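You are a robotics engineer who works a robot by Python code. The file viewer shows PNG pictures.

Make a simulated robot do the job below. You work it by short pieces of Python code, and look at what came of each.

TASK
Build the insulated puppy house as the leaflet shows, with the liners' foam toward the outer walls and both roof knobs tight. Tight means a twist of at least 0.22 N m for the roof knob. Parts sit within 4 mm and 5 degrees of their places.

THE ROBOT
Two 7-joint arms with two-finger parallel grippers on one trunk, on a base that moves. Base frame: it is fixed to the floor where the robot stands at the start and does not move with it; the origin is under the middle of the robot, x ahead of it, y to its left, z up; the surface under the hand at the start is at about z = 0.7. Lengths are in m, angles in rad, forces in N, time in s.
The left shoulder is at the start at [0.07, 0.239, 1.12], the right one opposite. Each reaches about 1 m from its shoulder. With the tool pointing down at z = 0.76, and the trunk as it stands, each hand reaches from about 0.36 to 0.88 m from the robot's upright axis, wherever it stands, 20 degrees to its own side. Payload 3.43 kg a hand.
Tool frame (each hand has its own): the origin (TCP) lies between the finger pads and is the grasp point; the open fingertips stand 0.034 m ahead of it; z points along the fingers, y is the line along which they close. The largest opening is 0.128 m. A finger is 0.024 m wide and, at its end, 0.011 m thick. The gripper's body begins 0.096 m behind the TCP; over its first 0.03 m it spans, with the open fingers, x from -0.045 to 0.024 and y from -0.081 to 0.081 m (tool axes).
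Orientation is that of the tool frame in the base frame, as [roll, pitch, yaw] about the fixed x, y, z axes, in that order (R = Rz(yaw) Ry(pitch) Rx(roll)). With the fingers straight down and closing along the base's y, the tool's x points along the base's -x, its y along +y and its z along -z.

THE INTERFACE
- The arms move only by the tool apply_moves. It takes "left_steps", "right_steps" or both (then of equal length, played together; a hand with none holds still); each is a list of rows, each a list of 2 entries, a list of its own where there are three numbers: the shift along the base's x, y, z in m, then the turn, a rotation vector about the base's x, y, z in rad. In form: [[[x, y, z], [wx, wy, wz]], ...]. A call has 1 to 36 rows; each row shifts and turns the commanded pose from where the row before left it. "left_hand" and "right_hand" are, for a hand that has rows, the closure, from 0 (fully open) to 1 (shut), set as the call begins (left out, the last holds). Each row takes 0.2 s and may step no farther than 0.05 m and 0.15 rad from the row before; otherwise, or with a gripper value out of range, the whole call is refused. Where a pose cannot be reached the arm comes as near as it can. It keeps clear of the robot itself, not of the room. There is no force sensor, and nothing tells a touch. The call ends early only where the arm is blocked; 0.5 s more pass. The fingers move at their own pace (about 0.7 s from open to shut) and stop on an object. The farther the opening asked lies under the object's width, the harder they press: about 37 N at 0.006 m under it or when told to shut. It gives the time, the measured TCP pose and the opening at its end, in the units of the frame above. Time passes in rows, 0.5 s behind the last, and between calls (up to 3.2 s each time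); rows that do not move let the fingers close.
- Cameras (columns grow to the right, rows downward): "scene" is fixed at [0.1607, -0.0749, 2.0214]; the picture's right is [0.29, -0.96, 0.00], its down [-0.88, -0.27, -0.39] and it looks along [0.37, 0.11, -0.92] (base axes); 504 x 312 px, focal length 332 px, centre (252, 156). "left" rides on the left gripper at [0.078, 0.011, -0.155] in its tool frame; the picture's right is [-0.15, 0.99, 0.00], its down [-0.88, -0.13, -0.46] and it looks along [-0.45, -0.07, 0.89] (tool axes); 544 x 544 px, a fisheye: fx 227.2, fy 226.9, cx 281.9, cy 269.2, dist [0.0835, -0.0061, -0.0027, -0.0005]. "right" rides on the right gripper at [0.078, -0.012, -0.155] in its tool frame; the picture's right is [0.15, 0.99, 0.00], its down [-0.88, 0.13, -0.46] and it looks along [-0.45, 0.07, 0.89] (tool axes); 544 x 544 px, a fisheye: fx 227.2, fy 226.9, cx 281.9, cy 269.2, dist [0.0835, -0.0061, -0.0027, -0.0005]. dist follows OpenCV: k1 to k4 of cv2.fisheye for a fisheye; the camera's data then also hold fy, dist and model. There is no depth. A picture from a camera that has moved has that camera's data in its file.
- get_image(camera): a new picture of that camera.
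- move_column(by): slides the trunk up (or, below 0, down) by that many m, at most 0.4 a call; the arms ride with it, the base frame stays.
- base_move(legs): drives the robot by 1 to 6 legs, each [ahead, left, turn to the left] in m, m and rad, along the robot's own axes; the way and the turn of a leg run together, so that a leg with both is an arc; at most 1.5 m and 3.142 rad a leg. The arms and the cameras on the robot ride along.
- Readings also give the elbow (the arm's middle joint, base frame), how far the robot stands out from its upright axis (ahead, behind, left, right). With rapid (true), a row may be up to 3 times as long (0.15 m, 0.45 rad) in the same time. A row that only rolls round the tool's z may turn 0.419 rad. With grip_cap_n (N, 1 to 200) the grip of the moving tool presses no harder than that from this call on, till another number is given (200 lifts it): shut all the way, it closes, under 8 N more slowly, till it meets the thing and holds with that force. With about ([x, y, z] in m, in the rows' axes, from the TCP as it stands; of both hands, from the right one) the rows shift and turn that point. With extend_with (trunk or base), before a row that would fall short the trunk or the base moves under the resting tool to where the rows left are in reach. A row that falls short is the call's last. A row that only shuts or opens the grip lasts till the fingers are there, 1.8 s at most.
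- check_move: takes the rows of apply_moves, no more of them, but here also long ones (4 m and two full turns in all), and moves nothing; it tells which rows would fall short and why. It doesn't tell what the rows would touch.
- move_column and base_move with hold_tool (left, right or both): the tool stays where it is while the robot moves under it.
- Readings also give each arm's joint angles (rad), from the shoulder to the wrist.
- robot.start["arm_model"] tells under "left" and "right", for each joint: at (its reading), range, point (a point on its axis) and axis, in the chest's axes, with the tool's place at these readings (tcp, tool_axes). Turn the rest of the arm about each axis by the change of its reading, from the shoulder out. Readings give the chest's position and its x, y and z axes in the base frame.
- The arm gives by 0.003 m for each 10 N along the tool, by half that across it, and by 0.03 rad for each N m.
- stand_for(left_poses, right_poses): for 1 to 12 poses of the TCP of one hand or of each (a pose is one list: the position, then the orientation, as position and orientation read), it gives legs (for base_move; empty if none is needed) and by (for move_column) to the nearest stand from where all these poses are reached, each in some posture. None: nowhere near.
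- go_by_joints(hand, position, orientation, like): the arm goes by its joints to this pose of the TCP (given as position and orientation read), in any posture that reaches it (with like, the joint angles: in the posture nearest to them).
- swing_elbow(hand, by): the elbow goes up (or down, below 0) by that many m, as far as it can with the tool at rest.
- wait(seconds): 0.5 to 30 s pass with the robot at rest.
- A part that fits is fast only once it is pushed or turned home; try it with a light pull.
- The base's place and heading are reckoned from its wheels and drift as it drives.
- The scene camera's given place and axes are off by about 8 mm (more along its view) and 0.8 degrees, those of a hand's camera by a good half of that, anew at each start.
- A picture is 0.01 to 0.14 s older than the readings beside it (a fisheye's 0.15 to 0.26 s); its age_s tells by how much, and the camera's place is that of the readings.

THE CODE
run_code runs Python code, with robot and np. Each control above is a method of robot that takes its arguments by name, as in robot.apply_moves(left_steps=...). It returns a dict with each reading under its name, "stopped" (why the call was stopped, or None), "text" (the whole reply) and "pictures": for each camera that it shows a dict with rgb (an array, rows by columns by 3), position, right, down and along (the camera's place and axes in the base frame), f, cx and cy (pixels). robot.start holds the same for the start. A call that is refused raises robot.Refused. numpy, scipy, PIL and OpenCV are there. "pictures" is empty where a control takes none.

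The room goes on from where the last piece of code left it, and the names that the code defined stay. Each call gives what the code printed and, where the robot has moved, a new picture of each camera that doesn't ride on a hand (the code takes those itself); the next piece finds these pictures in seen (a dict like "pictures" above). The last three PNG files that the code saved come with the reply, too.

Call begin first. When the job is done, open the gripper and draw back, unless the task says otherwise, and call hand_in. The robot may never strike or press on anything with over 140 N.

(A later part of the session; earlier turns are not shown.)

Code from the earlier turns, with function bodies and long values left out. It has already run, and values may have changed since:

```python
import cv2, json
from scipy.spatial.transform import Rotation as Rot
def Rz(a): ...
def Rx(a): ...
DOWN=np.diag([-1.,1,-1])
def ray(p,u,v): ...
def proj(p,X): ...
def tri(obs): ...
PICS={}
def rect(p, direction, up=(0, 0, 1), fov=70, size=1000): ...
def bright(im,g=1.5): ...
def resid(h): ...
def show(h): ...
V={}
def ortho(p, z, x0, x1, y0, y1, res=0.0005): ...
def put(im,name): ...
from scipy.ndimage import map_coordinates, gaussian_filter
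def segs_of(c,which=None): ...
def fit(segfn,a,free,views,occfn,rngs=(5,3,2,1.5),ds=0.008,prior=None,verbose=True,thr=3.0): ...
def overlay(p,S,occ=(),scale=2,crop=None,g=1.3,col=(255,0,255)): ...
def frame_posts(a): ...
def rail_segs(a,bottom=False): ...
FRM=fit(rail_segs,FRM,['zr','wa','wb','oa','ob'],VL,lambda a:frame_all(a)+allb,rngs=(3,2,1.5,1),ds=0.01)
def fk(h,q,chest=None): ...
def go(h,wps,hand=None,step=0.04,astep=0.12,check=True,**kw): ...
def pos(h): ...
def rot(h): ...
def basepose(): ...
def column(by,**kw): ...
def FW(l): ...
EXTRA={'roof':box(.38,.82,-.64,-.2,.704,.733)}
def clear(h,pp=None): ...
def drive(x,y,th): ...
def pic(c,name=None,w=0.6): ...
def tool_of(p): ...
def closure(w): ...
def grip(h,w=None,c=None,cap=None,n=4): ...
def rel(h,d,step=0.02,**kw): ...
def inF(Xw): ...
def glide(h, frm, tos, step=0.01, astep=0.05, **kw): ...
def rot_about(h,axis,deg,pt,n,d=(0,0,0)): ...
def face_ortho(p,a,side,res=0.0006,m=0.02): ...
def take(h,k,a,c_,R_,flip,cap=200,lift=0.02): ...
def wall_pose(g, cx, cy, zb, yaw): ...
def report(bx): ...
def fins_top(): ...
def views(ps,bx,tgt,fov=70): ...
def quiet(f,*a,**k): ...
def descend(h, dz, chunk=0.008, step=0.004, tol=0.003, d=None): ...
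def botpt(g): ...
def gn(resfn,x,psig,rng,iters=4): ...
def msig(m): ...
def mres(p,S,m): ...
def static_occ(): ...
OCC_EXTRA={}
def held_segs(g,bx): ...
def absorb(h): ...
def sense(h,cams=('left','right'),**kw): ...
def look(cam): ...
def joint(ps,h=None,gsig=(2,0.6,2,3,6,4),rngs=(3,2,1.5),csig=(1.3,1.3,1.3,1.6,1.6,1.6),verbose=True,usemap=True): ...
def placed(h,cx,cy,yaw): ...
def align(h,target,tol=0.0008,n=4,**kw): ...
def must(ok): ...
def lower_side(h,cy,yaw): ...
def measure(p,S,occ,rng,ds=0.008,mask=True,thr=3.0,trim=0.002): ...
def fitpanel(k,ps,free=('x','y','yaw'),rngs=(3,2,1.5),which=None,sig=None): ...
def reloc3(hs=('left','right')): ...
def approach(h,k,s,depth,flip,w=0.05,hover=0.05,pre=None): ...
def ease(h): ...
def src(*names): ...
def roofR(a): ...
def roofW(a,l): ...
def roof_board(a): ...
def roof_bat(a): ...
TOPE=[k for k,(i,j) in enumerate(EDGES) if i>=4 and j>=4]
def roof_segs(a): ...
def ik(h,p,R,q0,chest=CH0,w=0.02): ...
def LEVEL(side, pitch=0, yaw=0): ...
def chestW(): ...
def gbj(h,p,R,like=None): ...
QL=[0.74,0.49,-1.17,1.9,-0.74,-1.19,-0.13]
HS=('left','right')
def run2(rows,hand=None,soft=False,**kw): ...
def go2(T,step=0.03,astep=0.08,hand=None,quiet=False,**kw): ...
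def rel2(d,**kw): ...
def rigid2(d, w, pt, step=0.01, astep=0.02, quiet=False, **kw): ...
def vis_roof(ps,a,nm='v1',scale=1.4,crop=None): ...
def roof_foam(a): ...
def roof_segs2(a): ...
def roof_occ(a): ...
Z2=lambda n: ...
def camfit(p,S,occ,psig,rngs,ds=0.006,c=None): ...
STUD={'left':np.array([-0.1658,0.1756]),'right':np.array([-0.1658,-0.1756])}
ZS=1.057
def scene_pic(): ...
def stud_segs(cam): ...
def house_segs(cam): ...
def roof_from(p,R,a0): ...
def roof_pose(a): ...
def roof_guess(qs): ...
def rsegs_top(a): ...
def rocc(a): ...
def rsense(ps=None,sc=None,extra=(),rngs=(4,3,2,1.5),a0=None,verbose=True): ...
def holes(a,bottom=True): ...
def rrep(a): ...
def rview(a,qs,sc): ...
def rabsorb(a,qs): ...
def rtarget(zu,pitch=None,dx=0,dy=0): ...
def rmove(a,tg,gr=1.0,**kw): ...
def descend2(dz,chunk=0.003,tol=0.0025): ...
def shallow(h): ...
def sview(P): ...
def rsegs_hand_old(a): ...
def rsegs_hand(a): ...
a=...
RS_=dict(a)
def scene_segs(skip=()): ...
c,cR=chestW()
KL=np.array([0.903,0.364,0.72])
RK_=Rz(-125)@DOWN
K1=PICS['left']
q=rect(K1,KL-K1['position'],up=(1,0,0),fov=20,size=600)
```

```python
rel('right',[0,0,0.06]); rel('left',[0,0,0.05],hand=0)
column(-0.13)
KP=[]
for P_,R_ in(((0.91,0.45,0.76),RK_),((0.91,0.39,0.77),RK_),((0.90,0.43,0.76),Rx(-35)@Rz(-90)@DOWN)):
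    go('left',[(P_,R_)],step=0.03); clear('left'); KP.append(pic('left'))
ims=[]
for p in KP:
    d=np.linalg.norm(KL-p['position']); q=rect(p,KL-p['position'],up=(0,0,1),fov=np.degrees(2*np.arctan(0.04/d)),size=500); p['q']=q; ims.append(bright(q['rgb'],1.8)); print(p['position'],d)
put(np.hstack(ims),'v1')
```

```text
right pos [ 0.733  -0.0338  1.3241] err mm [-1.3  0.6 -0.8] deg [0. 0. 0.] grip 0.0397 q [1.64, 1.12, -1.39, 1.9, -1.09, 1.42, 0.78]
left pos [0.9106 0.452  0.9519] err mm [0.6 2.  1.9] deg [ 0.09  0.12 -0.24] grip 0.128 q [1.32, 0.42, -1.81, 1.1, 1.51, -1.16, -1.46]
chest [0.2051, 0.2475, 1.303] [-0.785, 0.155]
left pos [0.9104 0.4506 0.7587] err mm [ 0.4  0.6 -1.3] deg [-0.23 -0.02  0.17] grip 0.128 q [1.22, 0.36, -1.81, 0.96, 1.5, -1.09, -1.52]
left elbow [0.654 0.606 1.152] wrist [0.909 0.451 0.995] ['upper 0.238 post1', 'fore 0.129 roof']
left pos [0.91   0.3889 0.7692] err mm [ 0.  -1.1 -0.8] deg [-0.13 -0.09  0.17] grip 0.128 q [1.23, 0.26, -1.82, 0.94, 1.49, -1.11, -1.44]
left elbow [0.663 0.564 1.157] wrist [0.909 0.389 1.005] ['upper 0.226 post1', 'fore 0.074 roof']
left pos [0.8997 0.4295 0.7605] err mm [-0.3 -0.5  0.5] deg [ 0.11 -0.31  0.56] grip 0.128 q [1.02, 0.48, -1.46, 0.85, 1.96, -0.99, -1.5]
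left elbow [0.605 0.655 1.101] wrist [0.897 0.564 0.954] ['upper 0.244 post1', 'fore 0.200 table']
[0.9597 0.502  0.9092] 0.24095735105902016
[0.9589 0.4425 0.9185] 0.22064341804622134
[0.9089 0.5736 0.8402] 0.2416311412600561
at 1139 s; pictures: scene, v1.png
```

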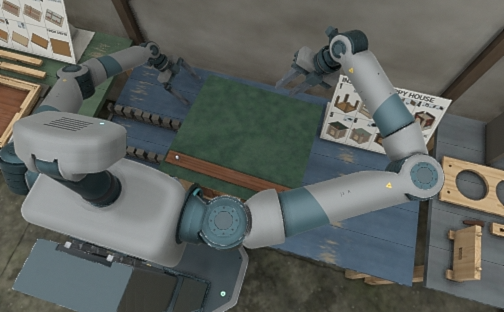

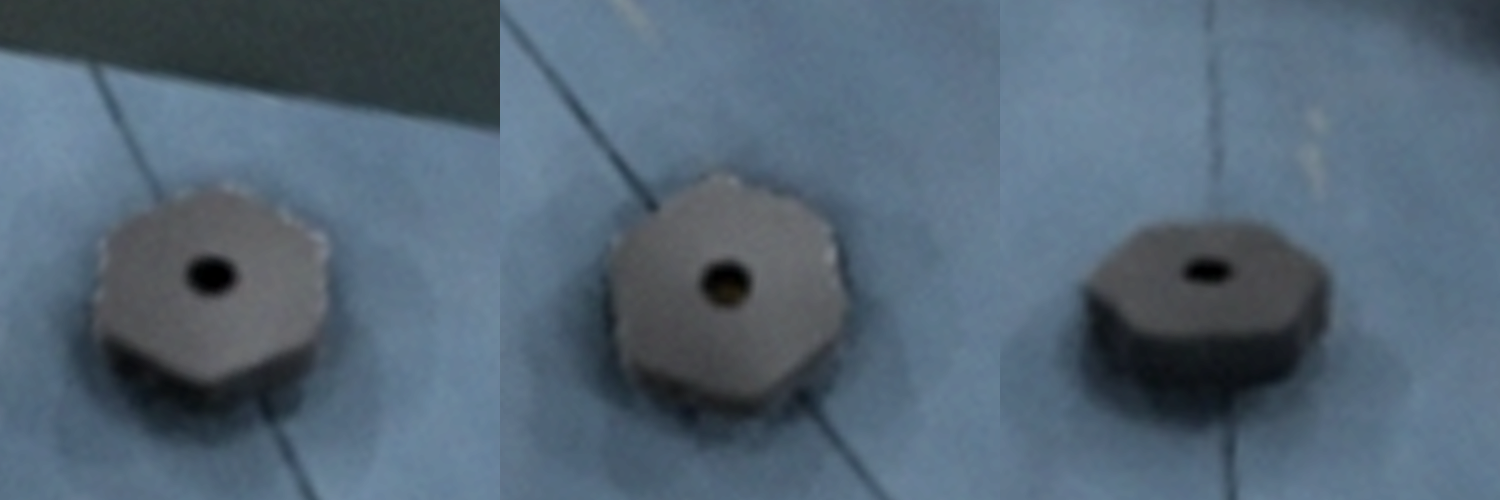

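```python
KT,e=tri([(KP[0]['q'],211,275),(KP[1]['q'],227,283),(KP[2]['q'],208,270)]); print(KT,e)
ims=[]
for p in KP+[K1]:
    im=bright(ortho(p,KT[2],KT[0]-0.03,KT[0]+0.03,KT[1]-0.03,KT[1]+0.03,0.00016),1.8)[:375,:375].copy()
    for r_ in(0.004,0.0175,0.02): cv2.circle(im,(187,187),int(r_/0.00016),(255,0,255),1)
    ims.append(im)
put(np.hstack(ims),'v1')
lv=V['leaf5']; print([k for k in V if 'leaf' in k])
t=FW([0,0,0]); 
ims=[]
for k in('leaf1','leaf5'):
    q=rect(V[k],np.array([0.92,-0.40,0.80])-V[k]['position'],fov=70,size=750); ims.append(bright(q['rgb'],1.1))
put(np.hstack(ims),'v2')
```

```text
[0.9095 0.3654 0.7176] [[4.4, 2.6], [-5.3, 1.0], [1.5, -2.3]]
['leaf1', 'leaf5']
at 1139 s; pictures: v1.png, v2.png
```

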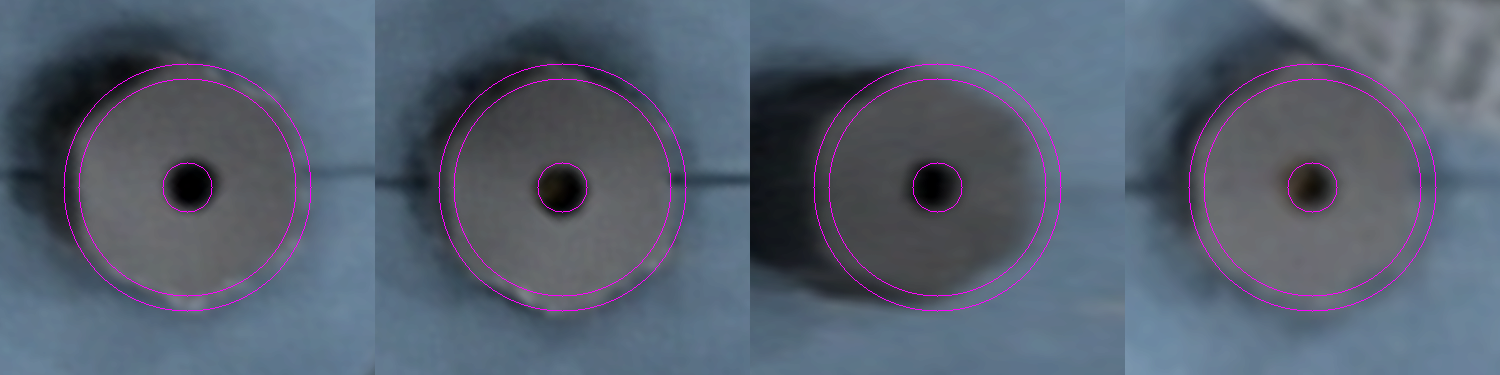

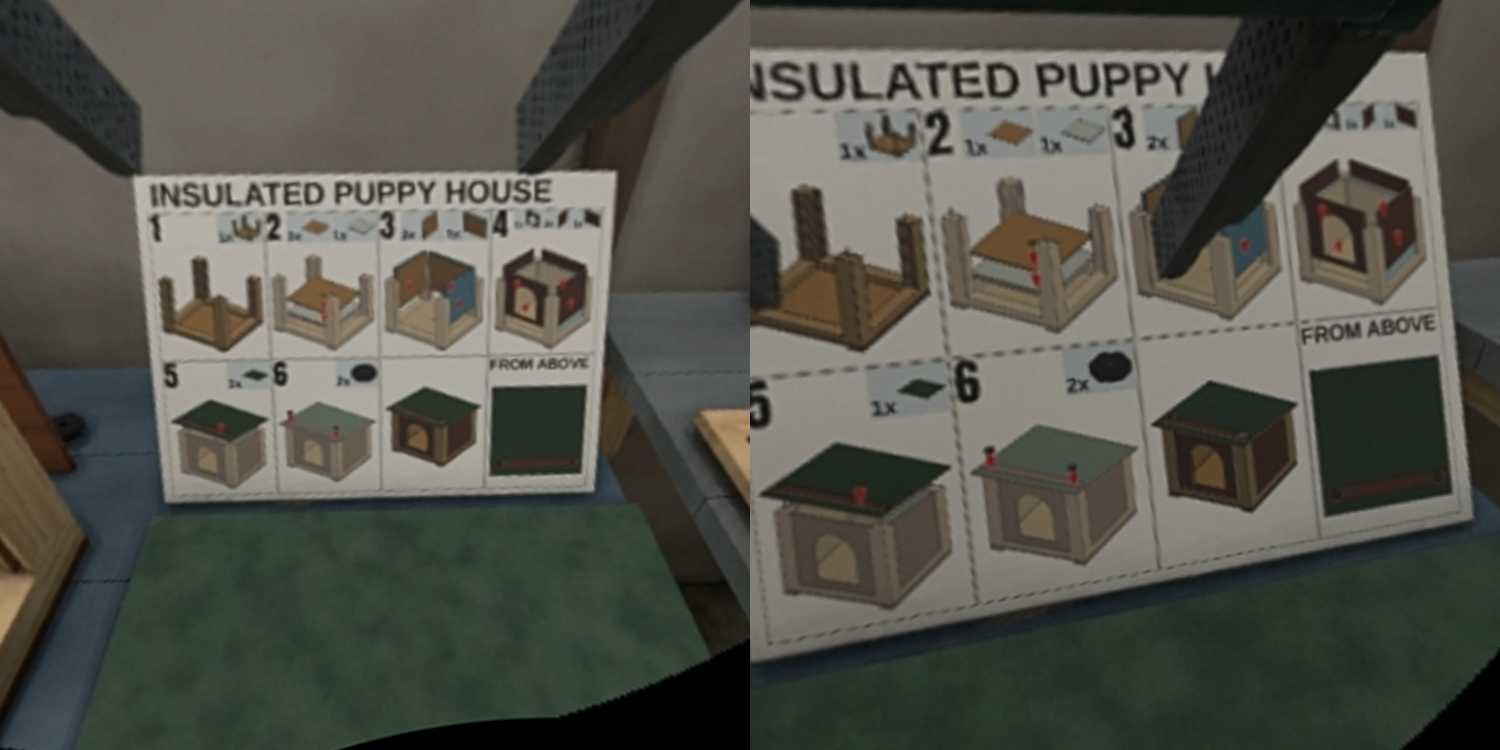

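```python
go('left',[((0.90,0.44,0.75),Rx(-60)@Rz(-90)@DOWN)],step=0.03); clear('left'); KP.append(pic('left'))
p=KP[-1]; d=np.linalg.norm(KT-p['position']); q=rect(p,KT-[0,0,0.006]-p['position'],up=(0,0,1),fov=np.degrees(2*np.arctan(0.035/d)),size=700); print(p['position'],d)
im=bright(q['rgb'],2.2).copy()
for z in(0.7035,0.7085,0.7135,0.7185):
    u,v=proj(q,[KT[0]+0.024,KT[1],z]); cv2.circle(im,(int(u),int(v)),2,(255,0,255),-1)
put(im,'v1')
def contrast(im):
    f=im.astype(float); lo,hi=np.percentile(f,1),np.percentile(f,99.5); return np.clip((f-lo)/(hi-lo)*255,0,255).astype(np.uint8)
put(np.hstack([contrast(ortho(p,KT[2],KT[0]-0.03,KT[0]+0.03,KT[1]-0.03,KT[1]+0.03,0.00012)[:500,:500]) for p in KP[:3]]),'v2')
```

```text
left hand would fall short: row 3 (row 3: the arm is stretched; short by 0.004 m and 0.122 rad; the last pose is in reach with the trunk moved by -0.15 m; with extend_with the robot looks for a place from which the rows are in reach)
Traceback (most recent call last):
  File "code147", line 1, in <module>
    go('left',[((0.90,0.44,0.75),Rx(-60)@Rz(-90)@DOWN)],step=0.03); clear('left'); KP.append(pic('left'))
    ~~^^^^^^^^^^^^^^^^^^^^^^^^^^^^^^^^^^^^^^^^^^^^^^^^^^^^^^^^^^^^
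  File "code27", line 15, in go
    if check and not chkp(h,wps,True): raise Halt('check failed')
                                       ^^^^^^^^^^^^^^^^^^^^^^^^^^
Halt: check failed
at 1139 s; pictures: scene
```

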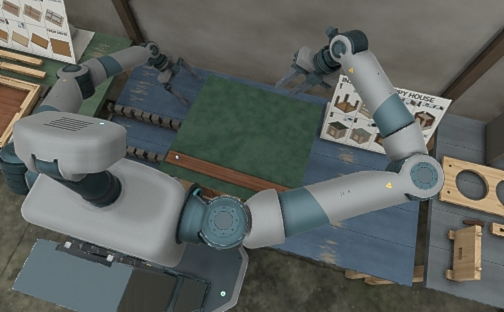

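```python
def contrast(im):
    f=im.astype(float); lo,hi=np.percentile(f,1),np.percentile(f,99.5); return np.clip((f-lo)/(hi-lo)*255,0,255).astype(np.uint8)
def knob_segs(a):
    th=np.radians(a['yaw']+np.arange(7)*60); P_=np.stack([a['x']+a['r']*np.cos(th),a['y']+a['r']*np.sin(th),np.full(7,a['z'])],1)
    th=np.radians(np.arange(9)*45); H_=np.stack([a['x']+a['rh']*np.cos(th),a['y']+a['rh']*np.sin(th),np.full(9,a['z'])],1)
    return np.concatenate([np.stack([P_[:-1],P_[1:]],1),np.stack([H_[:-1],H_[1:]],1)])
KN=dict(x=KT[0],y=KT[1],z=KT[2],yaw=0.,r=0.0203,rh=0.0042)
ims=[]
for p in KP[:3]:
    k=fit(knob_segs,KN,['x','y','yaw','r','rh'],[p],lambda a:[],rngs=(2.5,2,1.5),ds=0.002)
    im=contrast(ortho(p,KT[2],KT[0]-0.03,KT[0]+0.03,KT[1]-0.03,KT[1]+0.03,0.00012)[:500,:500]).copy()
    for s_ in knob_segs(k): cv2.circle(im,(int((KT[1]+0.03-s_[0,1])/0.00012),int((KT[0]+0.03-s_[0,0])/0.00012)),2,(255,0,255),-1)
    ims.append(im)
put(np.hstack(ims),'v2')
```

```text
n 100 med 0.11 x=0.9100(0.0001) y=0.3648(0.0001) yaw=3.5207(1.6769) r=0.0209(0.0002) rh=0.0039(0.0001)
n 99 med 0.1 x=0.9089(0.0001) y=0.3657(0.0001) yaw=1.8568(2.1051) r=0.0207(0.0002) rh=0.0040(0.0001)
n 93 med 0.2 x=0.9100(0.0002) y=0.3669(0.0003) yaw=3.9632(3.9418) r=0.0198(0.0003) rh=0.0038(0.0002)
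at 1139 s; pictures: v2.png
```

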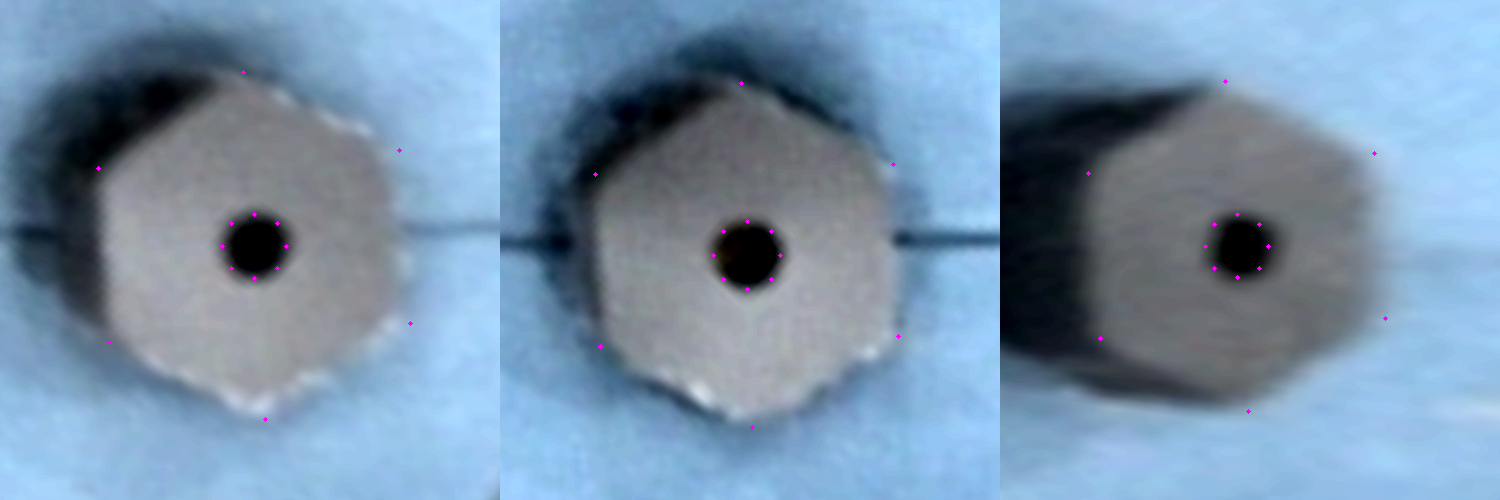

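```python
KN.update(x=0.9094,y=0.3654,yaw=2.5,r=0.0207,rh=0.004)
Rk=Rz(-117.5)@DOWN
pk=np.array([KN['x'],KN['y'],KN['z']-0.0095+0.034])
go('left',[((0.905,0.43,0.79),Rz(-100)@DOWN),(pk+[0,0.0,0.035],Rk)],hand=closure(0.062),step=0.03); clear('left')
def kfit(p,k,free=('x','y','yaw')): return fit(knob_segs,k,list(free),[p],lambda a:[],rngs=(3,2,1.5),ds=0.002)
def kin(p,k):
    tp_,tR_=tool_of(p); return tR_.T@(np.array([k['x'],k['y'],k['z']])-tp_)
def kshow(p,k,nm='v1'):
    t=np.array([k['x'],k['y'],k['z']]); q=rect(p,t-p['position'],up=p['R'][:,0],fov=30,size=400); put(overlay(q,knob_segs(k),scale=2,g=1.6),nm)
p=pic('left'); k=kfit(p,KN); print(kin(p,k)*1000)
glide('left',tool_of(p),[(np.array([k['x'],k['y'],pk[2]+0.012]),Rk)],step=0.008)
p=pic('left'); k=kfit(p,k); print(kin(p,k)*1000); kshow(p,k); clear('left')
```

```text
left pos [0.9093 0.3644 0.7765] err mm [-0.1 -1.  -0.6] deg [0.05 0.34 0.34] grip 0.0623 q [1.25, 0.22, -1.84, 0.93, 1.51, -1.12, -1.28]
left elbow [0.668 0.548 1.162] wrist [0.909 0.364 1.013] ['upper 0.222 post1', 'fore 0.056 roof']
n 91 med 0.2 x=0.9114(0.0002) y=0.3647(0.0002) yaw=2.7446(2.7668)
[ 1.2731 -1.4616 58.7697]
left pos [0.9095 0.3664 0.7548] err mm [ 1.  -0.7 -0. ] deg [ 0.09 -0.06  0.51] grip 0.0623 q [1.22, 0.2, -1.84, 0.88, 1.5, -1.09, -1.31]
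n 93 med 0.15 x=0.9097(0.0001) y=0.3646(0.0001) yaw=2.7453(2.2187)
[-0.7145 -0.1692 38.4858]
left elbow [0.665 0.541 1.148] wrist [0.907 0.365 0.991] ['upper 0.215 post1', 'fore 0.053 roof']
at 1144 s; pictures: scene, v1.png
```

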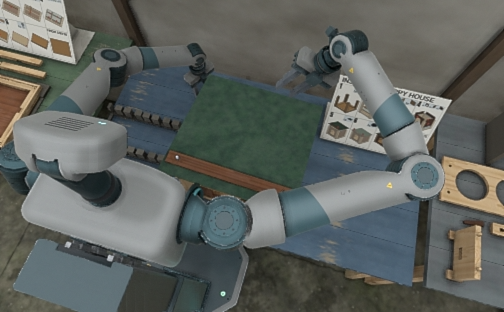

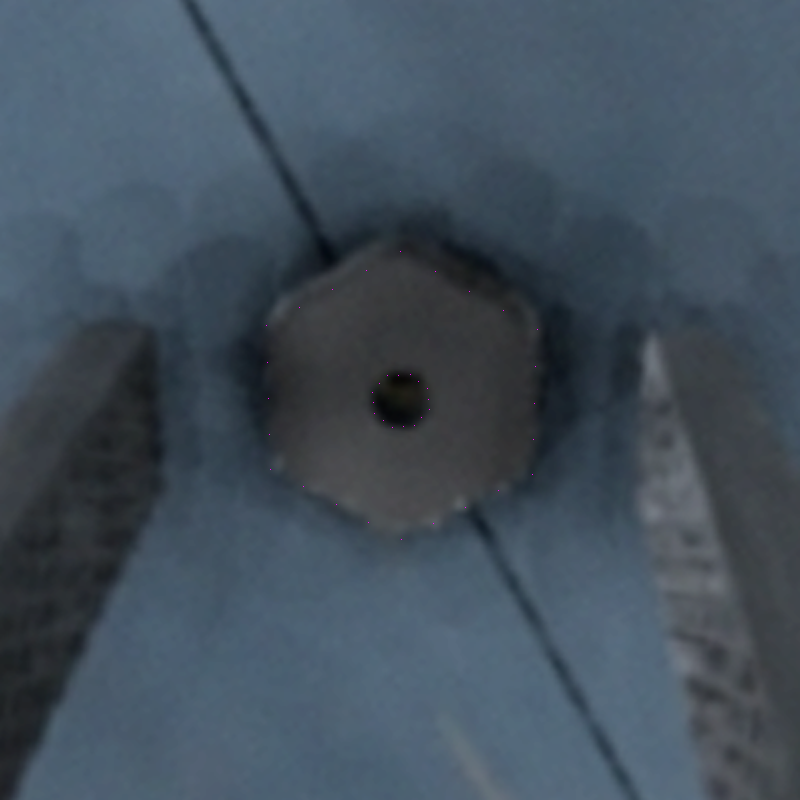

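```python
c_=kin(p,k); rel('left',rot('left')@[c_[0],c_[1],0],quiet=True)
must(descend('left',c_[2]-0.0245,chunk=0.004))
p=pic('left'); k=kfit(p,k); print(kin(p,k)*1000)
grip('left',w=0.042,n=3); grip('left',c=1,cap=200,n=4)
p=pic('left'); k=kfit(p,k); KIN=kin(p,k); print(KIN*1000)
rel('left',[0,0.0,0.02],step=0.01); p=pic('left'); tp_,tR_=tool_of(p); k2=dict(k); k2['x'],k2['y'],k2['z']=tp_+tR_@KIN; k2=kfit(p,k2); print(kin(p,k2)*1000); kshow(p,k2)
```

```text
down 0.013985844429073871 lag -1.3 turn [0.05 0.1  0.  ]
n 92 med 0.26 x=0.9104(0.0002) y=0.3654(0.0002) yaw=2.8441(2.5963)
[ 0.5781  0.7698 22.6077]
grip 0.0426
grip 0.0377
n 75 med 0.17 x=0.9085(0.0002) y=0.3657(0.0001) yaw=3.0316(2.1736)
[ 0.3025 -0.1314 22.6717]
left pos [0.9086 0.3677 0.7599] err mm [ 0.5  1.1 -1. ] deg [-0.14 -0.    0.34] grip 0.0377 q [1.22, 0.22, -1.82, 0.9, 1.48, -1.1, -1.3]
n 75 med 0.2 x=0.9093(0.0002) y=0.3652(0.0002) yaw=10.6195(3.3809)
[ 0.3449  0.0212 22.6722]
at 1152 s; pictures: scene, v1.png
```

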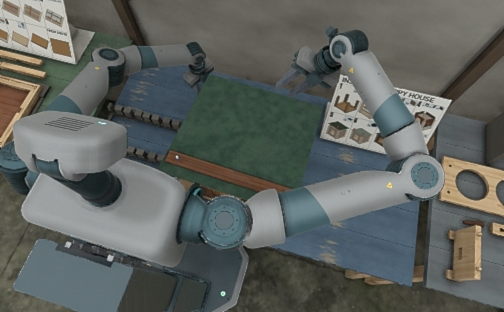

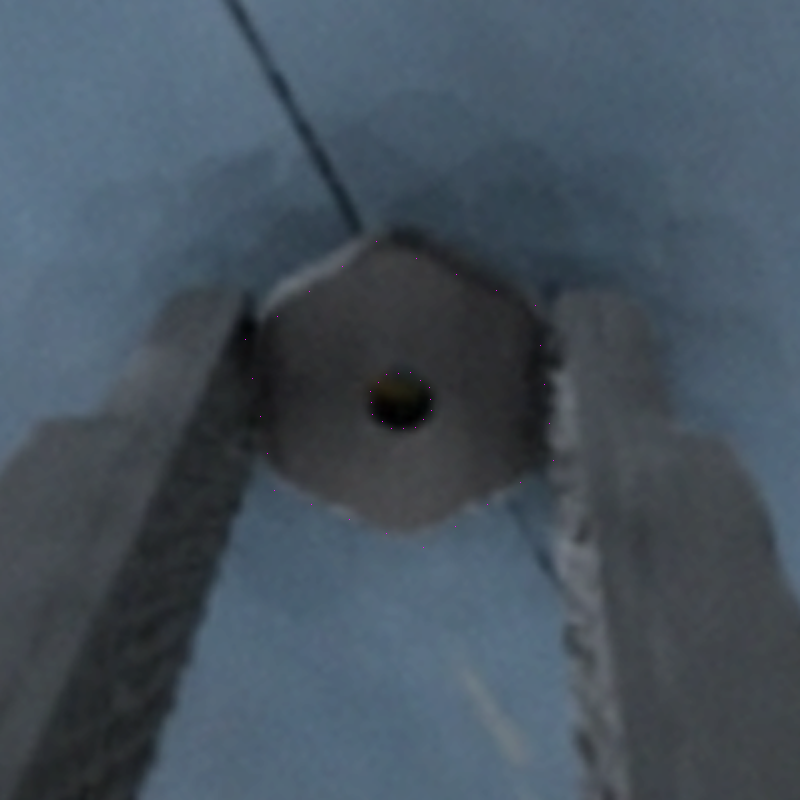

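```python
KIN=np.array([0.0003,0,0.0227])
go('left',[((0.905,0.43,0.80),None),((0.87,0.48,1.13),None),((0.78,0.40,1.16),None)],step=0.035); clear('left')
column(0.06)
drive(-0.17,0.28,0)
ps=reloc3(); print(basepose())
SW={h:FW([*STUD[h],ZS]) for h in HS}; print(SW)
Ro_=LEVEL(-1,0,20); po=SW['left']-0.05*Ro_[:,2]-0.078*Ro_[:,0]+[0,0,0.0]; print(po)
q,e,m=ik('right',po,Ro_,np.array(QL),chestW()); print(q.round(2),e,m,fk('right',q,chestW())[2][3])
q2,e,m=ik('right',po+[-0.08,-0.1,0.1],Ro_,np.array(QL),chestW()); print(q2.round(2),e,m,fk('right',q2,chestW())[2][3])
show('left'); show('right')
```

```text
left pos [0.7802 0.4    1.1599] err mm [ 0.2  0.  -0.1] deg [-0.14 -0.    0.34] grip 0.0377 q [1.84, 0.6, -1.7, 1.82, 1.78, -1.53, -0.85]
left elbow [0.627 0.702 1.4  ] wrist [0.779 0.4   1.396] ['upper 0.280 post1', 'fore 0.364 roof']
chest [0.2051, 0.2484, 1.364] [-0.845, 0.095]
base [-0.1718  0.2831 -0.0012] stands out [0.655, 0.299, 0.528, 0.685]
locate: n 210 inl 199 med 0.38 delta mm/mrad [ 4.7 -1.7  0.   0.   0.  -1.9]
joint n 1008 [141, 69] med 0.16 [-0.   0.7 -0.8 -0.9 -0.4  0.2] | [ 0.3  2.  -1.6  0.5  2.2 -0.3]
[-0.1667  0.2829 -0.003 ]
{'left': array([0.469, 0.255, 1.057]), 'right': array([ 0.4532, -0.0958,  1.057 ])}
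[0.3953 0.3112 1.057 ]
[ 0.3   0.33 -1.06  2.07 -0.83 -0.89 -0.44] 4.563391145679176e-05 0.4420573811578703 [ 0.0382 -0.0682  0.9744]
[ 0.54  0.66 -1.34  2.51 -0.77 -1.27 -0.33] 0.11220479249113731 4.440892098500626e-16 [ 0.0894 -0.194   1.0624]
left pos [0.4186 0.4338 1.2207] err mm [-0.4 -0.   0.1] deg [-0. -0. -0.] grip 0.0377 q [1.84, 0.6, -1.7, 1.81, 1.79, -1.54, -0.85]
right pos [ 0.3686 -0.0006  1.2541] err mm [-0.3  0.1  0.1] deg [ 0. -0.  0.] grip 0.0397 q [1.62, 1.12, -1.37, 1.89, -1.09, 1.43, 0.77]
at 1161 s; pictures: scene
```

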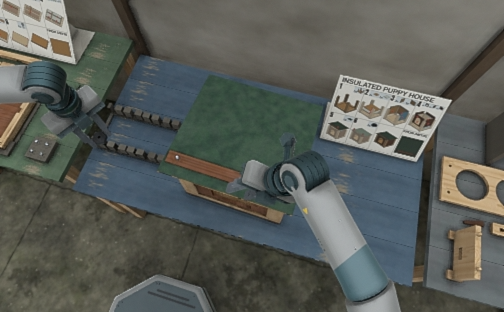

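```python
drive(-0.23,0.25,0)
rel('left',[0.03,0.08,0.02],step=0.04)
c,cR=chestW()
gbj('right',c+[0.62,-0.2,-0.10],LEVEL(-1,0,10),[1.1,0.7,-1.6,2.2,-0.6,-1.4,0.0])
ps=reloc3()
go('right',[((0.33,0.22,1.18),Ro_),((0.34,0.29,1.07),Ro_)],hand=1,step=0.035); clear('right')
p=look('right'); q=rect(p,SW['left']-p['position'],fov=50,size=400); put(overlay(q,np.concatenate([scene_segs(),stud_segs(p['position'])]),static_occ()),'v1')
```

```text
base [-0.2348  0.2474 -0.003 ] stands out [0.657, 0.299, 0.528, 0.688]
left pos [0.3831 0.4796 1.2377] err mm [-3.2  0.4  0.1] deg [ 0.05 -0.15 -0.  ] grip 0.0377 q [1.86, 0.73, -1.7, 1.73, 1.79, -1.6, -1.05]
None time: 1169.7
left_position: [0.3885, 0.478, 1.2372]
left_orientation: [3.139, -0.002, 1.066]
left_grip_width: 0.0377
left_joint angles: [1.869, 0.723, -1.705, 1.73, 1.796, -1.593, -1.056]
left_elbow: [0.1779, 0.746, 1.4612]
right_position: [0.3887, 0.0467, 1.2657]
right_orientation: [-1.572, 0.001, 
right pos [0.3919 0.0485 1.2657] err mm [ 0.3 -0.7  0.4] deg [ 0.04  0.08 -0.1 ] grip 0.0397 q [1.33, 0.96, -1.63, 2.45, -0.31, -1.32, 0.06]
locate: n 202 inl 186 med 0.42 delta mm/mrad [0.9 0.2 0.  0.  0.  1.9]
joint n 1047 [144, 53] med 0.18 [ 0.1  0.4 -2.6 -1.2 -0.1 -0.7] | [ 0.7  0.7 -1.  -0.4  1.  -0.6]
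right pos [0.3393 0.2903 1.07  ] err mm [-0.7  0.3 -0. ] deg [0.08 0.29 0.15] grip 0.0001 q [0.98, 0.38, -1.82, 2.08, -0.73, -1.47, 0.1]
right elbow [ 0.175 -0.12   1.124] wrist [0.118 0.209 1.07 ] ['upper 0.173 roof', 'fore 0.183 roof']
joint n 157 [0] med 0.18 [ 1.3 -0.2 -0.2 -0.9  0.4  0.3]
at 1174 s; pictures: scene, v1.png
```

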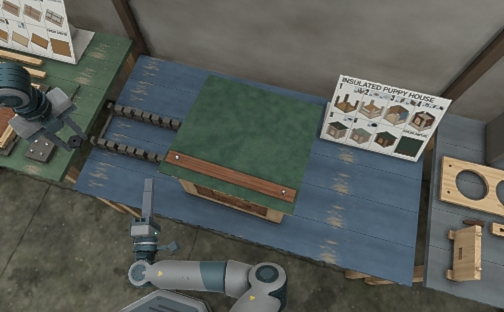

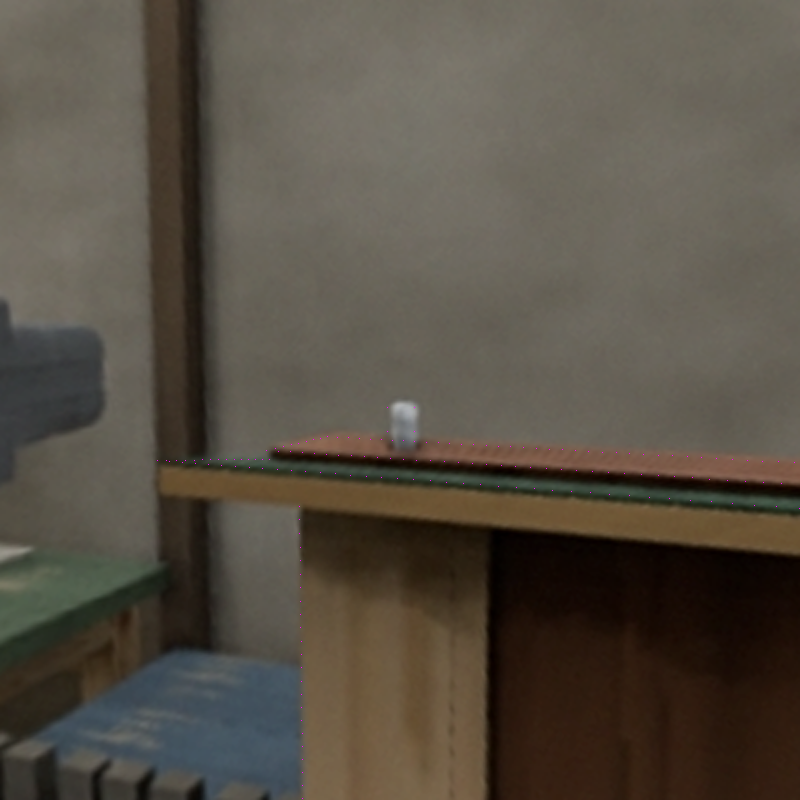

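```python
Ro_=LEVEL(-1,-6,20)
go('right',[((0.372,0.303,1.066),Ro_)],step=0.015); clear('right')
pS=SW['left']+[0,0,0.0227+0.015+0.03]
go('left',[((0.45,0.36,1.2),Rz(-60)@DOWN),((0.469,0.255,1.19),Rz(10)@DOWN),((0.469,0.255,1.17),Rz(70)@DOWN)],astep=0.14)
go('left',[(pS,Rz(70)@DOWN)],step=0.02)
ps=joint([pic('left'),pic('right',w=0)])
def kview(ps,h,z=None,nm='v1'):
    ims=[]
    for p in ps:
        t=SW[h]+[0,0,0.002]; d=np.linalg.norm(t-p['position']); own=abs(p['along'][2])>0.6
        q=rect(p,t-p['position'],up=p['R'][:,0] if own else (0,0,1),fov=np.degrees(2*np.arctan(0.045/d)),size=360); p['q']=q
        S=np.concatenate([scene_segs(),stud_segs(p['position'])]); ims.append(overlay(q,S,static_occ(),g=1.6))
    put(np.hstack(ims),nm)
kview(ps,'left')
```

```text
right pos [0.374  0.3038 1.0654] err mm [ 2.   0.8 -0.6] deg [0.11 0.04 0.09] grip 0.0001 q [0.97, 0.34, -1.82, 1.92, -0.84, -1.4, 0.2]
right elbow [ 0.179 -0.104  1.121] wrist [0.153 0.224 1.04 ] ['upper 0.169 roof', 'fore 0.179 roof']
left pos [0.4669 0.2552 1.1721] err mm [-2.1  0.2  2.1] deg [ 0.35 -0.03  0.15] grip 0.0377 q [1.85, 0.14, -1.97, 1.22, 1.96, -1.35, 2.22]
left pos [0.4668 0.2551 1.1252] err mm [-2.1  0.1  0.5] deg [0.29 0.12 0.04] grip 0.0377 q [1.79, 0.13, -1.98, 1.23, 1.91, -1.3, 2.23]
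joint n 445 [45, 0] med 0.14 [ 0.3  1.9 -0.7  1.3  0.4 -1.1] | [-0.2  0.2  1.3 -0.7 -0.7  0.1]
at 1182 s; pictures: scene, v1.png
```

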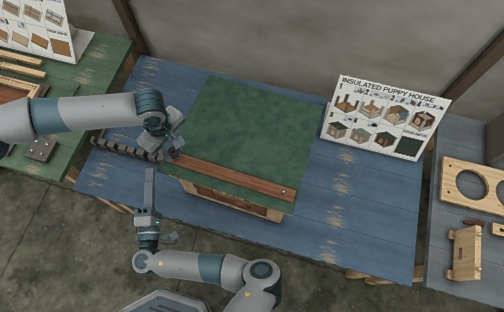

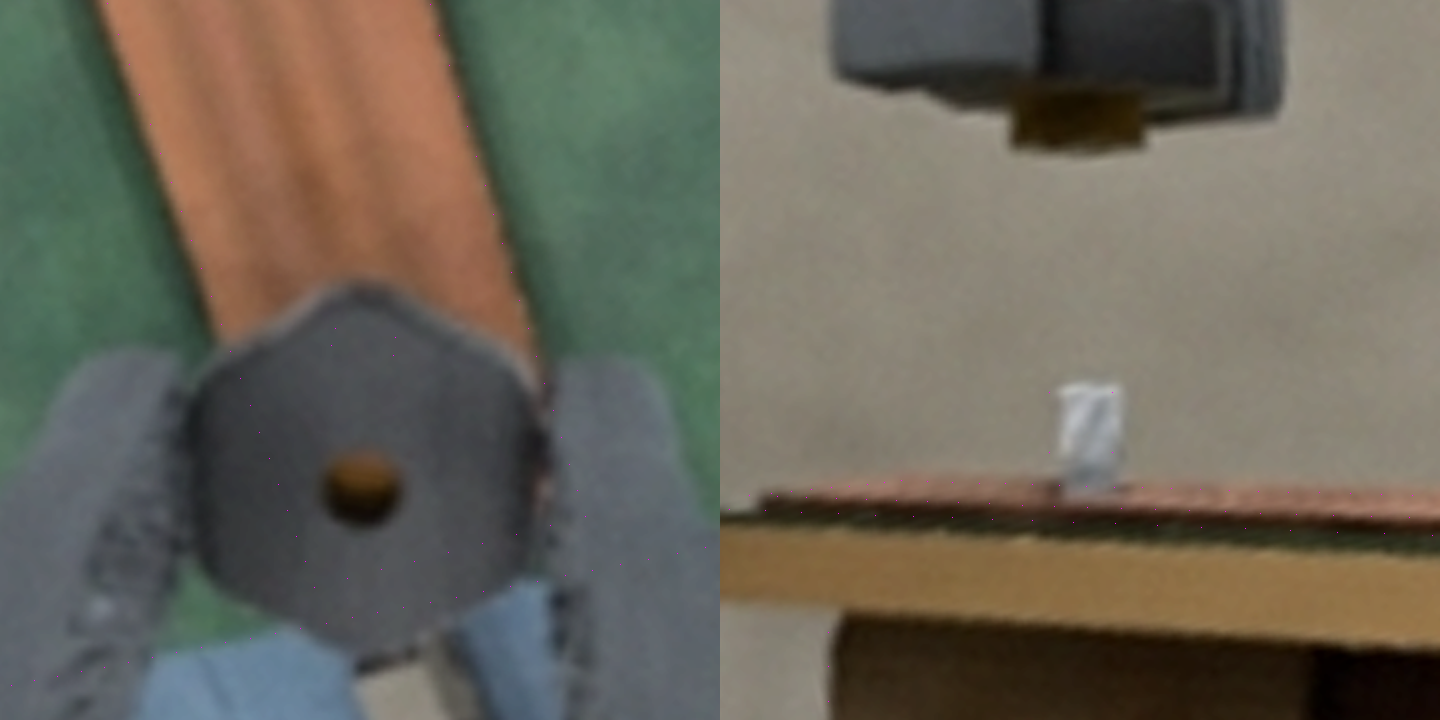

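```python
hubL=(ps[1]['q'],(1079-720+0.5)/2-0.5,(150+0.5)/2-0.5); tp_,tR_=tool_of(ps[0])
# hub bottom: where the side ray passes the tool's axis
d=ray(*hubL); o=ps[1]['position']; A=np.stack([d,-tR_[:,2]],1); s_=np.linalg.lstsq(A,tp_-o,rcond=None)[0]; print('hub bottom tool z',s_[1],'miss',(o+d*s_[0]-tp_-tR_[:,2]*s_[1])*1000, 'tool',inF(tp_)*1000)
rel('left',-rot('left')[:,0]*0.028+[0,0,-0.015],step=0.01)
ps=joint([pic('left'),pic('right',w=0)]); kview(ps,'left')
```

```text
hub bottom tool z 0.03997643002506427 miss [ 0.4385 -1.1942 -0.0077] tool [-168.0766  175.9689 1125.0678]
left pos [0.4746 0.2816 1.1133] err mm [-4.   0.3  3.5] deg [0.25 0.01 0.04] grip 0.0377 q [1.78, 0.17, -2.01, 1.23, 1.91, -1.28, 2.19]
joint n 481 [67, 0] med 0.15 [-0.3  2.4  0.2  1.5  0.6 -0.5] | [-0.2  0.2  1.2 -0.8 -0.8  0.1]
at 1184 s; pictures: scene, v1.png
```

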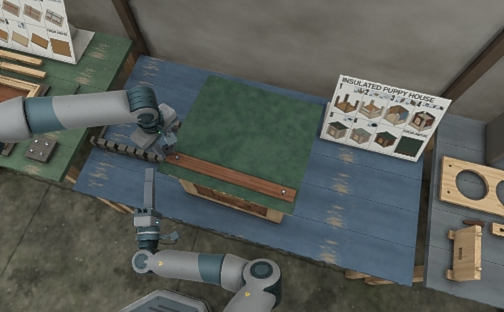

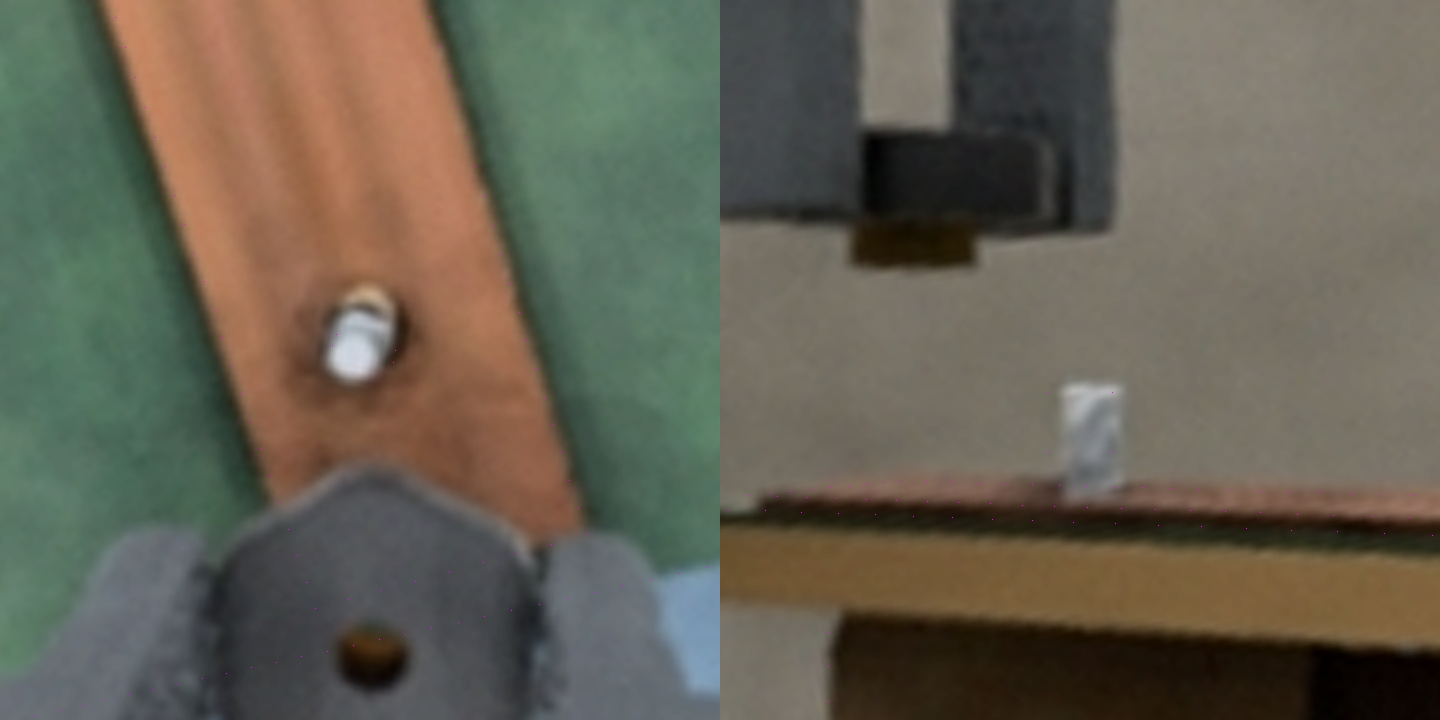

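```python
hp=lambda u:(u+0.5)/2-0.5
ST_,e=tri([(ps[0]['q'],hp(353),hp(357)),(ps[1]['q'],hp(373),hp(384))]); print('stud',inF(ST_)*1000,e)
tp_,tR_=tool_of(ps[0])
Xh,e=tri([(ps[0]['q'],hp(372),hp(656)),(ps[1]['q'],hp(914-720-2),hp(133))]); print('knob top in tool',tR_.T@(Xh-tp_)*1000,e)
SW['left']=ST_
HUB=np.array([0.0003,0,0.040])
def side_meas(p,h,z0,z1,kind):
    # lateral middle and lowest/highest level of the brass hub ('hub') or the stud, in a view rectified at the stud
    t=SW[h]; v=t-p['position']; v[2]=0; v/=np.linalg.norm(v); n=np.array([v[1],-v[0],0])
    us=np.arange(-0.025,0.025,0.0001); zs_=np.arange(z1,z0,-0.0001)
    G=t+n*us[None,:,None]+np.array([0,0,1.])*zs_[:,None,None]; uv=proj(p,G).astype(np.float32)
    return cv2.remap(p['rgb'],uv[...,0],uv[...,1],cv2.INTER_CUBIC),us,zs_,n
def side_img(p,h,z0=-0.02,z1=0.03):
    im,us,zs_,n=side_meas(p,h,z0,z1,None); im=bright(im,1.8).copy()
    for z in np.arange(z0,z1,0.005):
        r_=int((z1-z)/0.0001); cv2.line(im,(0,r_),(10,r_),(255,255,0)); cv2.putText(im,'%d'%round(z*1000),(12,r_+4),0,0.4,(255,255,0))
    for u in(-0.008,-0.004,0,0.004,0.008):
        c_=int((u+0.025)/0.0001)
        for r_ in range(0,im.shape[0],10): im[r_,c_]=(255,0,255)
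    return im
def hubpos(p):
    tp_,tR_=tool_of(p); return tp_+tR_@HUB
d=SW['left']+[0,0,0.004]-hubpos(ps[0]); rel('left',[d[0],d[1],0],step=0.01,quiet=True); rel('left',[0,0,d[2]],step=0.005)
ps=joint([pic('left'),pic('right',w=0)]); print((hubpos(ps[0])-SW['left'])*1000, Rot.from_matrix(tool_of(ps[0])[1]@(Rz(70)@DOWN).T).as_rotvec()*1000)
kview(ps,'left'); put(side_img(ps[1],'left'),'v2')
```

```text
stud [-164.4879  174.9852 1056.1129] [[-1.2, -1.5], [-2.0, -0.3]]
knob top in tool [ 0.8666  0.0151 21.8174] [[0.0, 0.0], [0.1, 0.0]]
left pos [0.4714 0.2544 1.1019] err mm [-2.   0.6  3. ] deg [0.29 0.12 0.04] grip 0.0377 q [1.76, 0.12, -2.01, 1.2, 1.9, -1.26, 2.22]
joint n 387 [21, 0] med 0.18 [ 0.5  1.  -1.4  1.2  0.1 -1.4] | [-0.1  0.1  1.  -0.1 -0.8 -0. ]
[ 0.4574 -0.062   3.7688] [5.9014 2.0851 0.6415]
at 1187 s; pictures: scene, v1.png, v2.png
```

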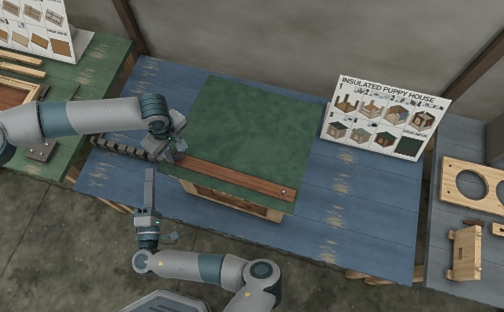

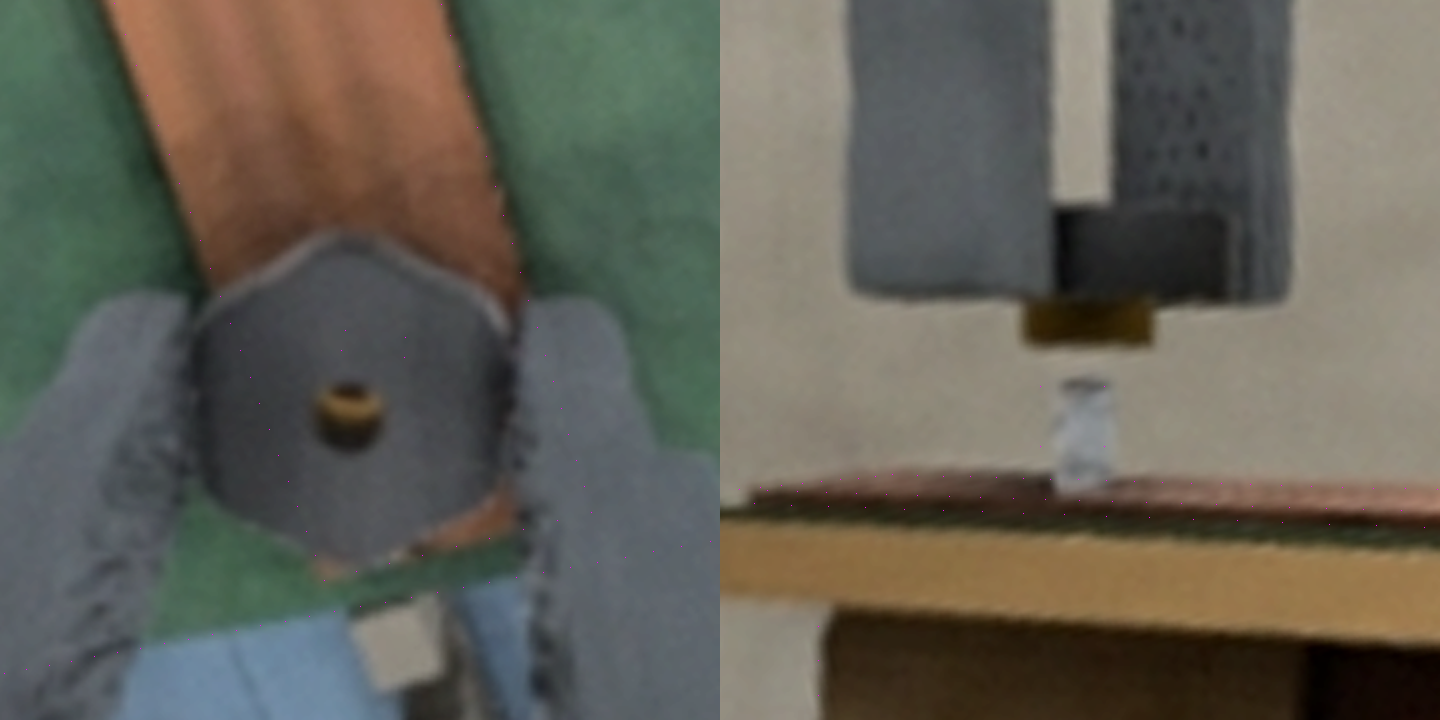

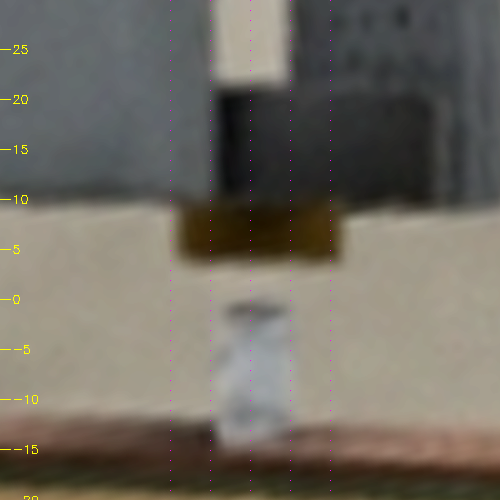

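```python
rel('left',[-0.0004,0.0004,0],quiet=True)
z0=pos('left')[2]
imgs=[]
for dz in(0.003,0.002):
    rel('left',[0,0,-dz],step=0.001)
    p=pic('right'); p=dict(ps[1],rgb=p['rgb']); p.pop('sm',None); imgs.append(side_img(p,'left'))
OBS={k:v for k,v in ps[1].items() if k not in('sm','q')}
def side(h='left',cam='right'):
    p=pic(cam); return dict(OBS,rgb=p['rgb'])
put(np.hstack(imgs),'v1')
```

```text
left pos [0.4691 0.2551 1.0966] err mm [-3.9  0.8  0.7] deg [0.29 0.12 0.04] grip 0.0377 q [1.75, 0.12, -2.01, 1.21, 1.9, -1.26, 2.22]
left pos [0.4706 0.2548 1.0951] err mm [-2.4  0.5  1.2] deg [0.25 0.01 0.04] grip 0.0377 q [1.75, 0.12, -2.01, 1.21, 1.9, -1.25, 2.22]
at 1190 s; pictures: scene, v1.png
```

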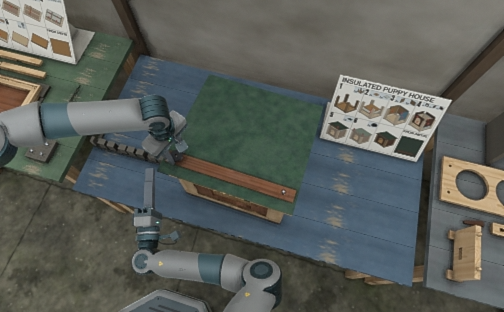

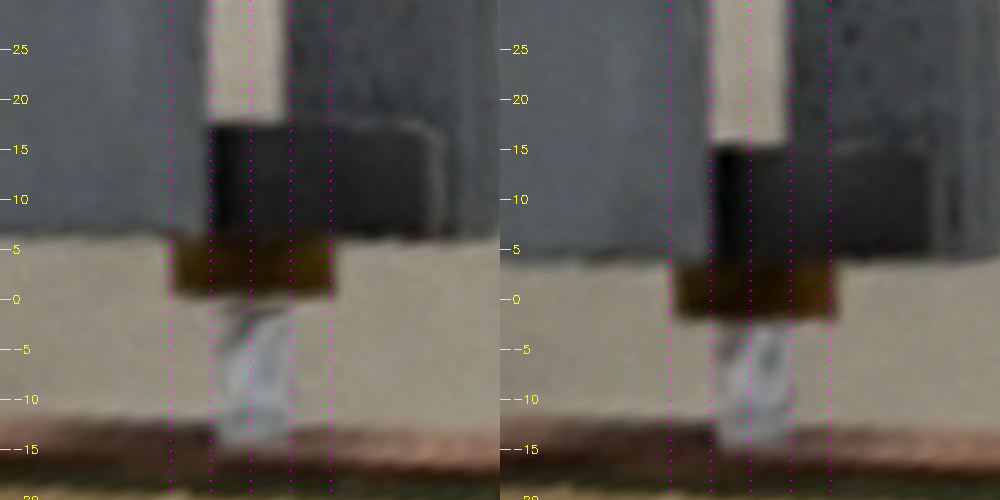

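```python
def hub_z(p,h,z0=-0.0135,z1=0.02):
    im,us,zs_,n=side_meas(p,h,z0,z1,None); f=im.astype(float)
    cols=(np.abs(us-0.0005)>0.0052)&(np.abs(us-0.0005)<0.0068)
    prof=f[:,cols,2].mean(1); g=gaussian_filter(prof,3,order=1); j=np.argmax(g)
    return zs_[j]*1000
def top_z(p,h):
    pass
imgs=[]; z_prev=hub_z(side(),'left'); print(z_prev)
for i in range(3):
    rel('left',[0,0,-0.0015],step=0.001,quiet=True); p=side(); z=hub_z(p,'left'); print(z,(resid('left')[0]*1000).round(1)); imgs.append(side_img(p,'left'))
    if z_prev-z<0.6: break
    z_prev=z
put(np.hstack(imgs),'v1')
```

```text
-1.8999999999998671
-3.0999999999998598 [-3.5  0.   0.6]
-4.199999999999853 [-3.1  0.4  2.4]
-6.499999999999839 [-2.3 -0.6 -0.4]
at 1194 s; pictures: scene, v1.png
```

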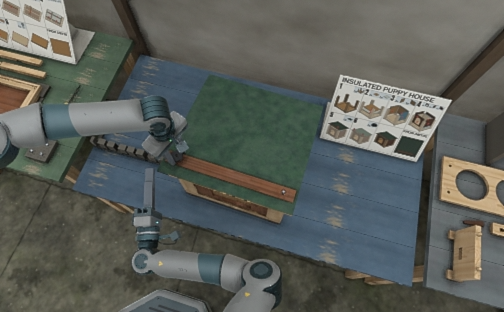

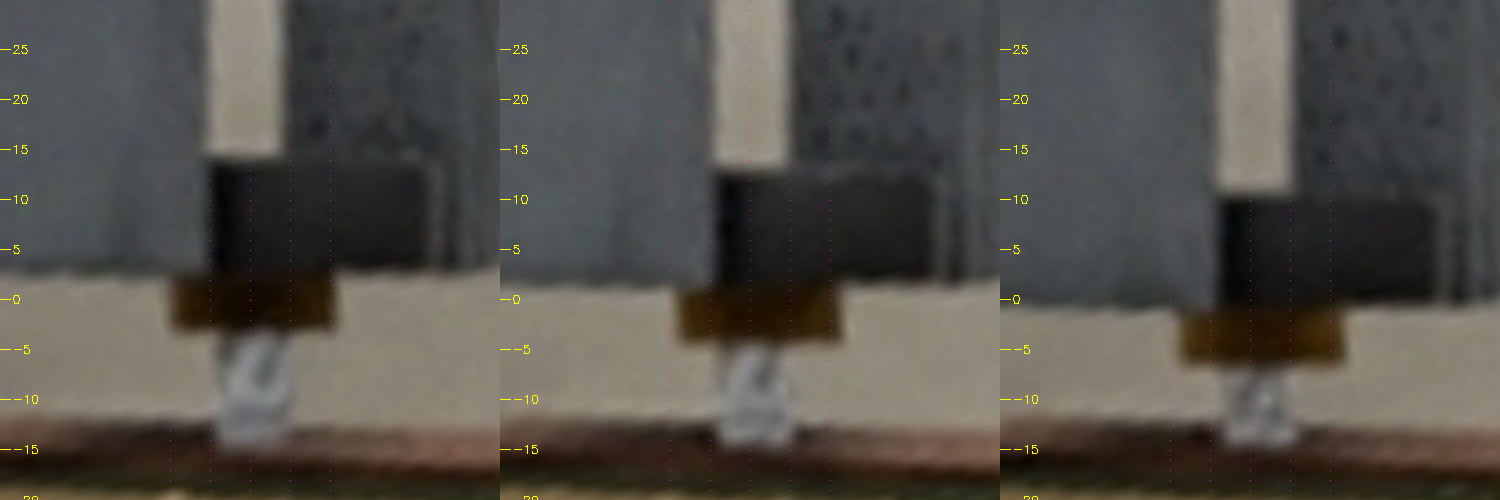

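```python
imgs=[]; z_prev=-6.5
for i in range(3):
    rel('left',[0,0,-0.0015],step=0.001,quiet=True); p=side(); z=hub_z(p,'left'); print(z,(resid('left')[0]*1000).round(1)); imgs.append(side_img(p,'left'))
    if z_prev-z<0.6: break
    z_prev=z
put(np.hstack(imgs),'v1')
```

```text
-8.299999999999828 [-3.1 -1.9  0.1]
-9.299999999999823 [-5.3 -0.   2.1]
-9.399999999999821 [-5.3 -0.   3.6]
at 1198 s; pictures: scene, v1.png
```

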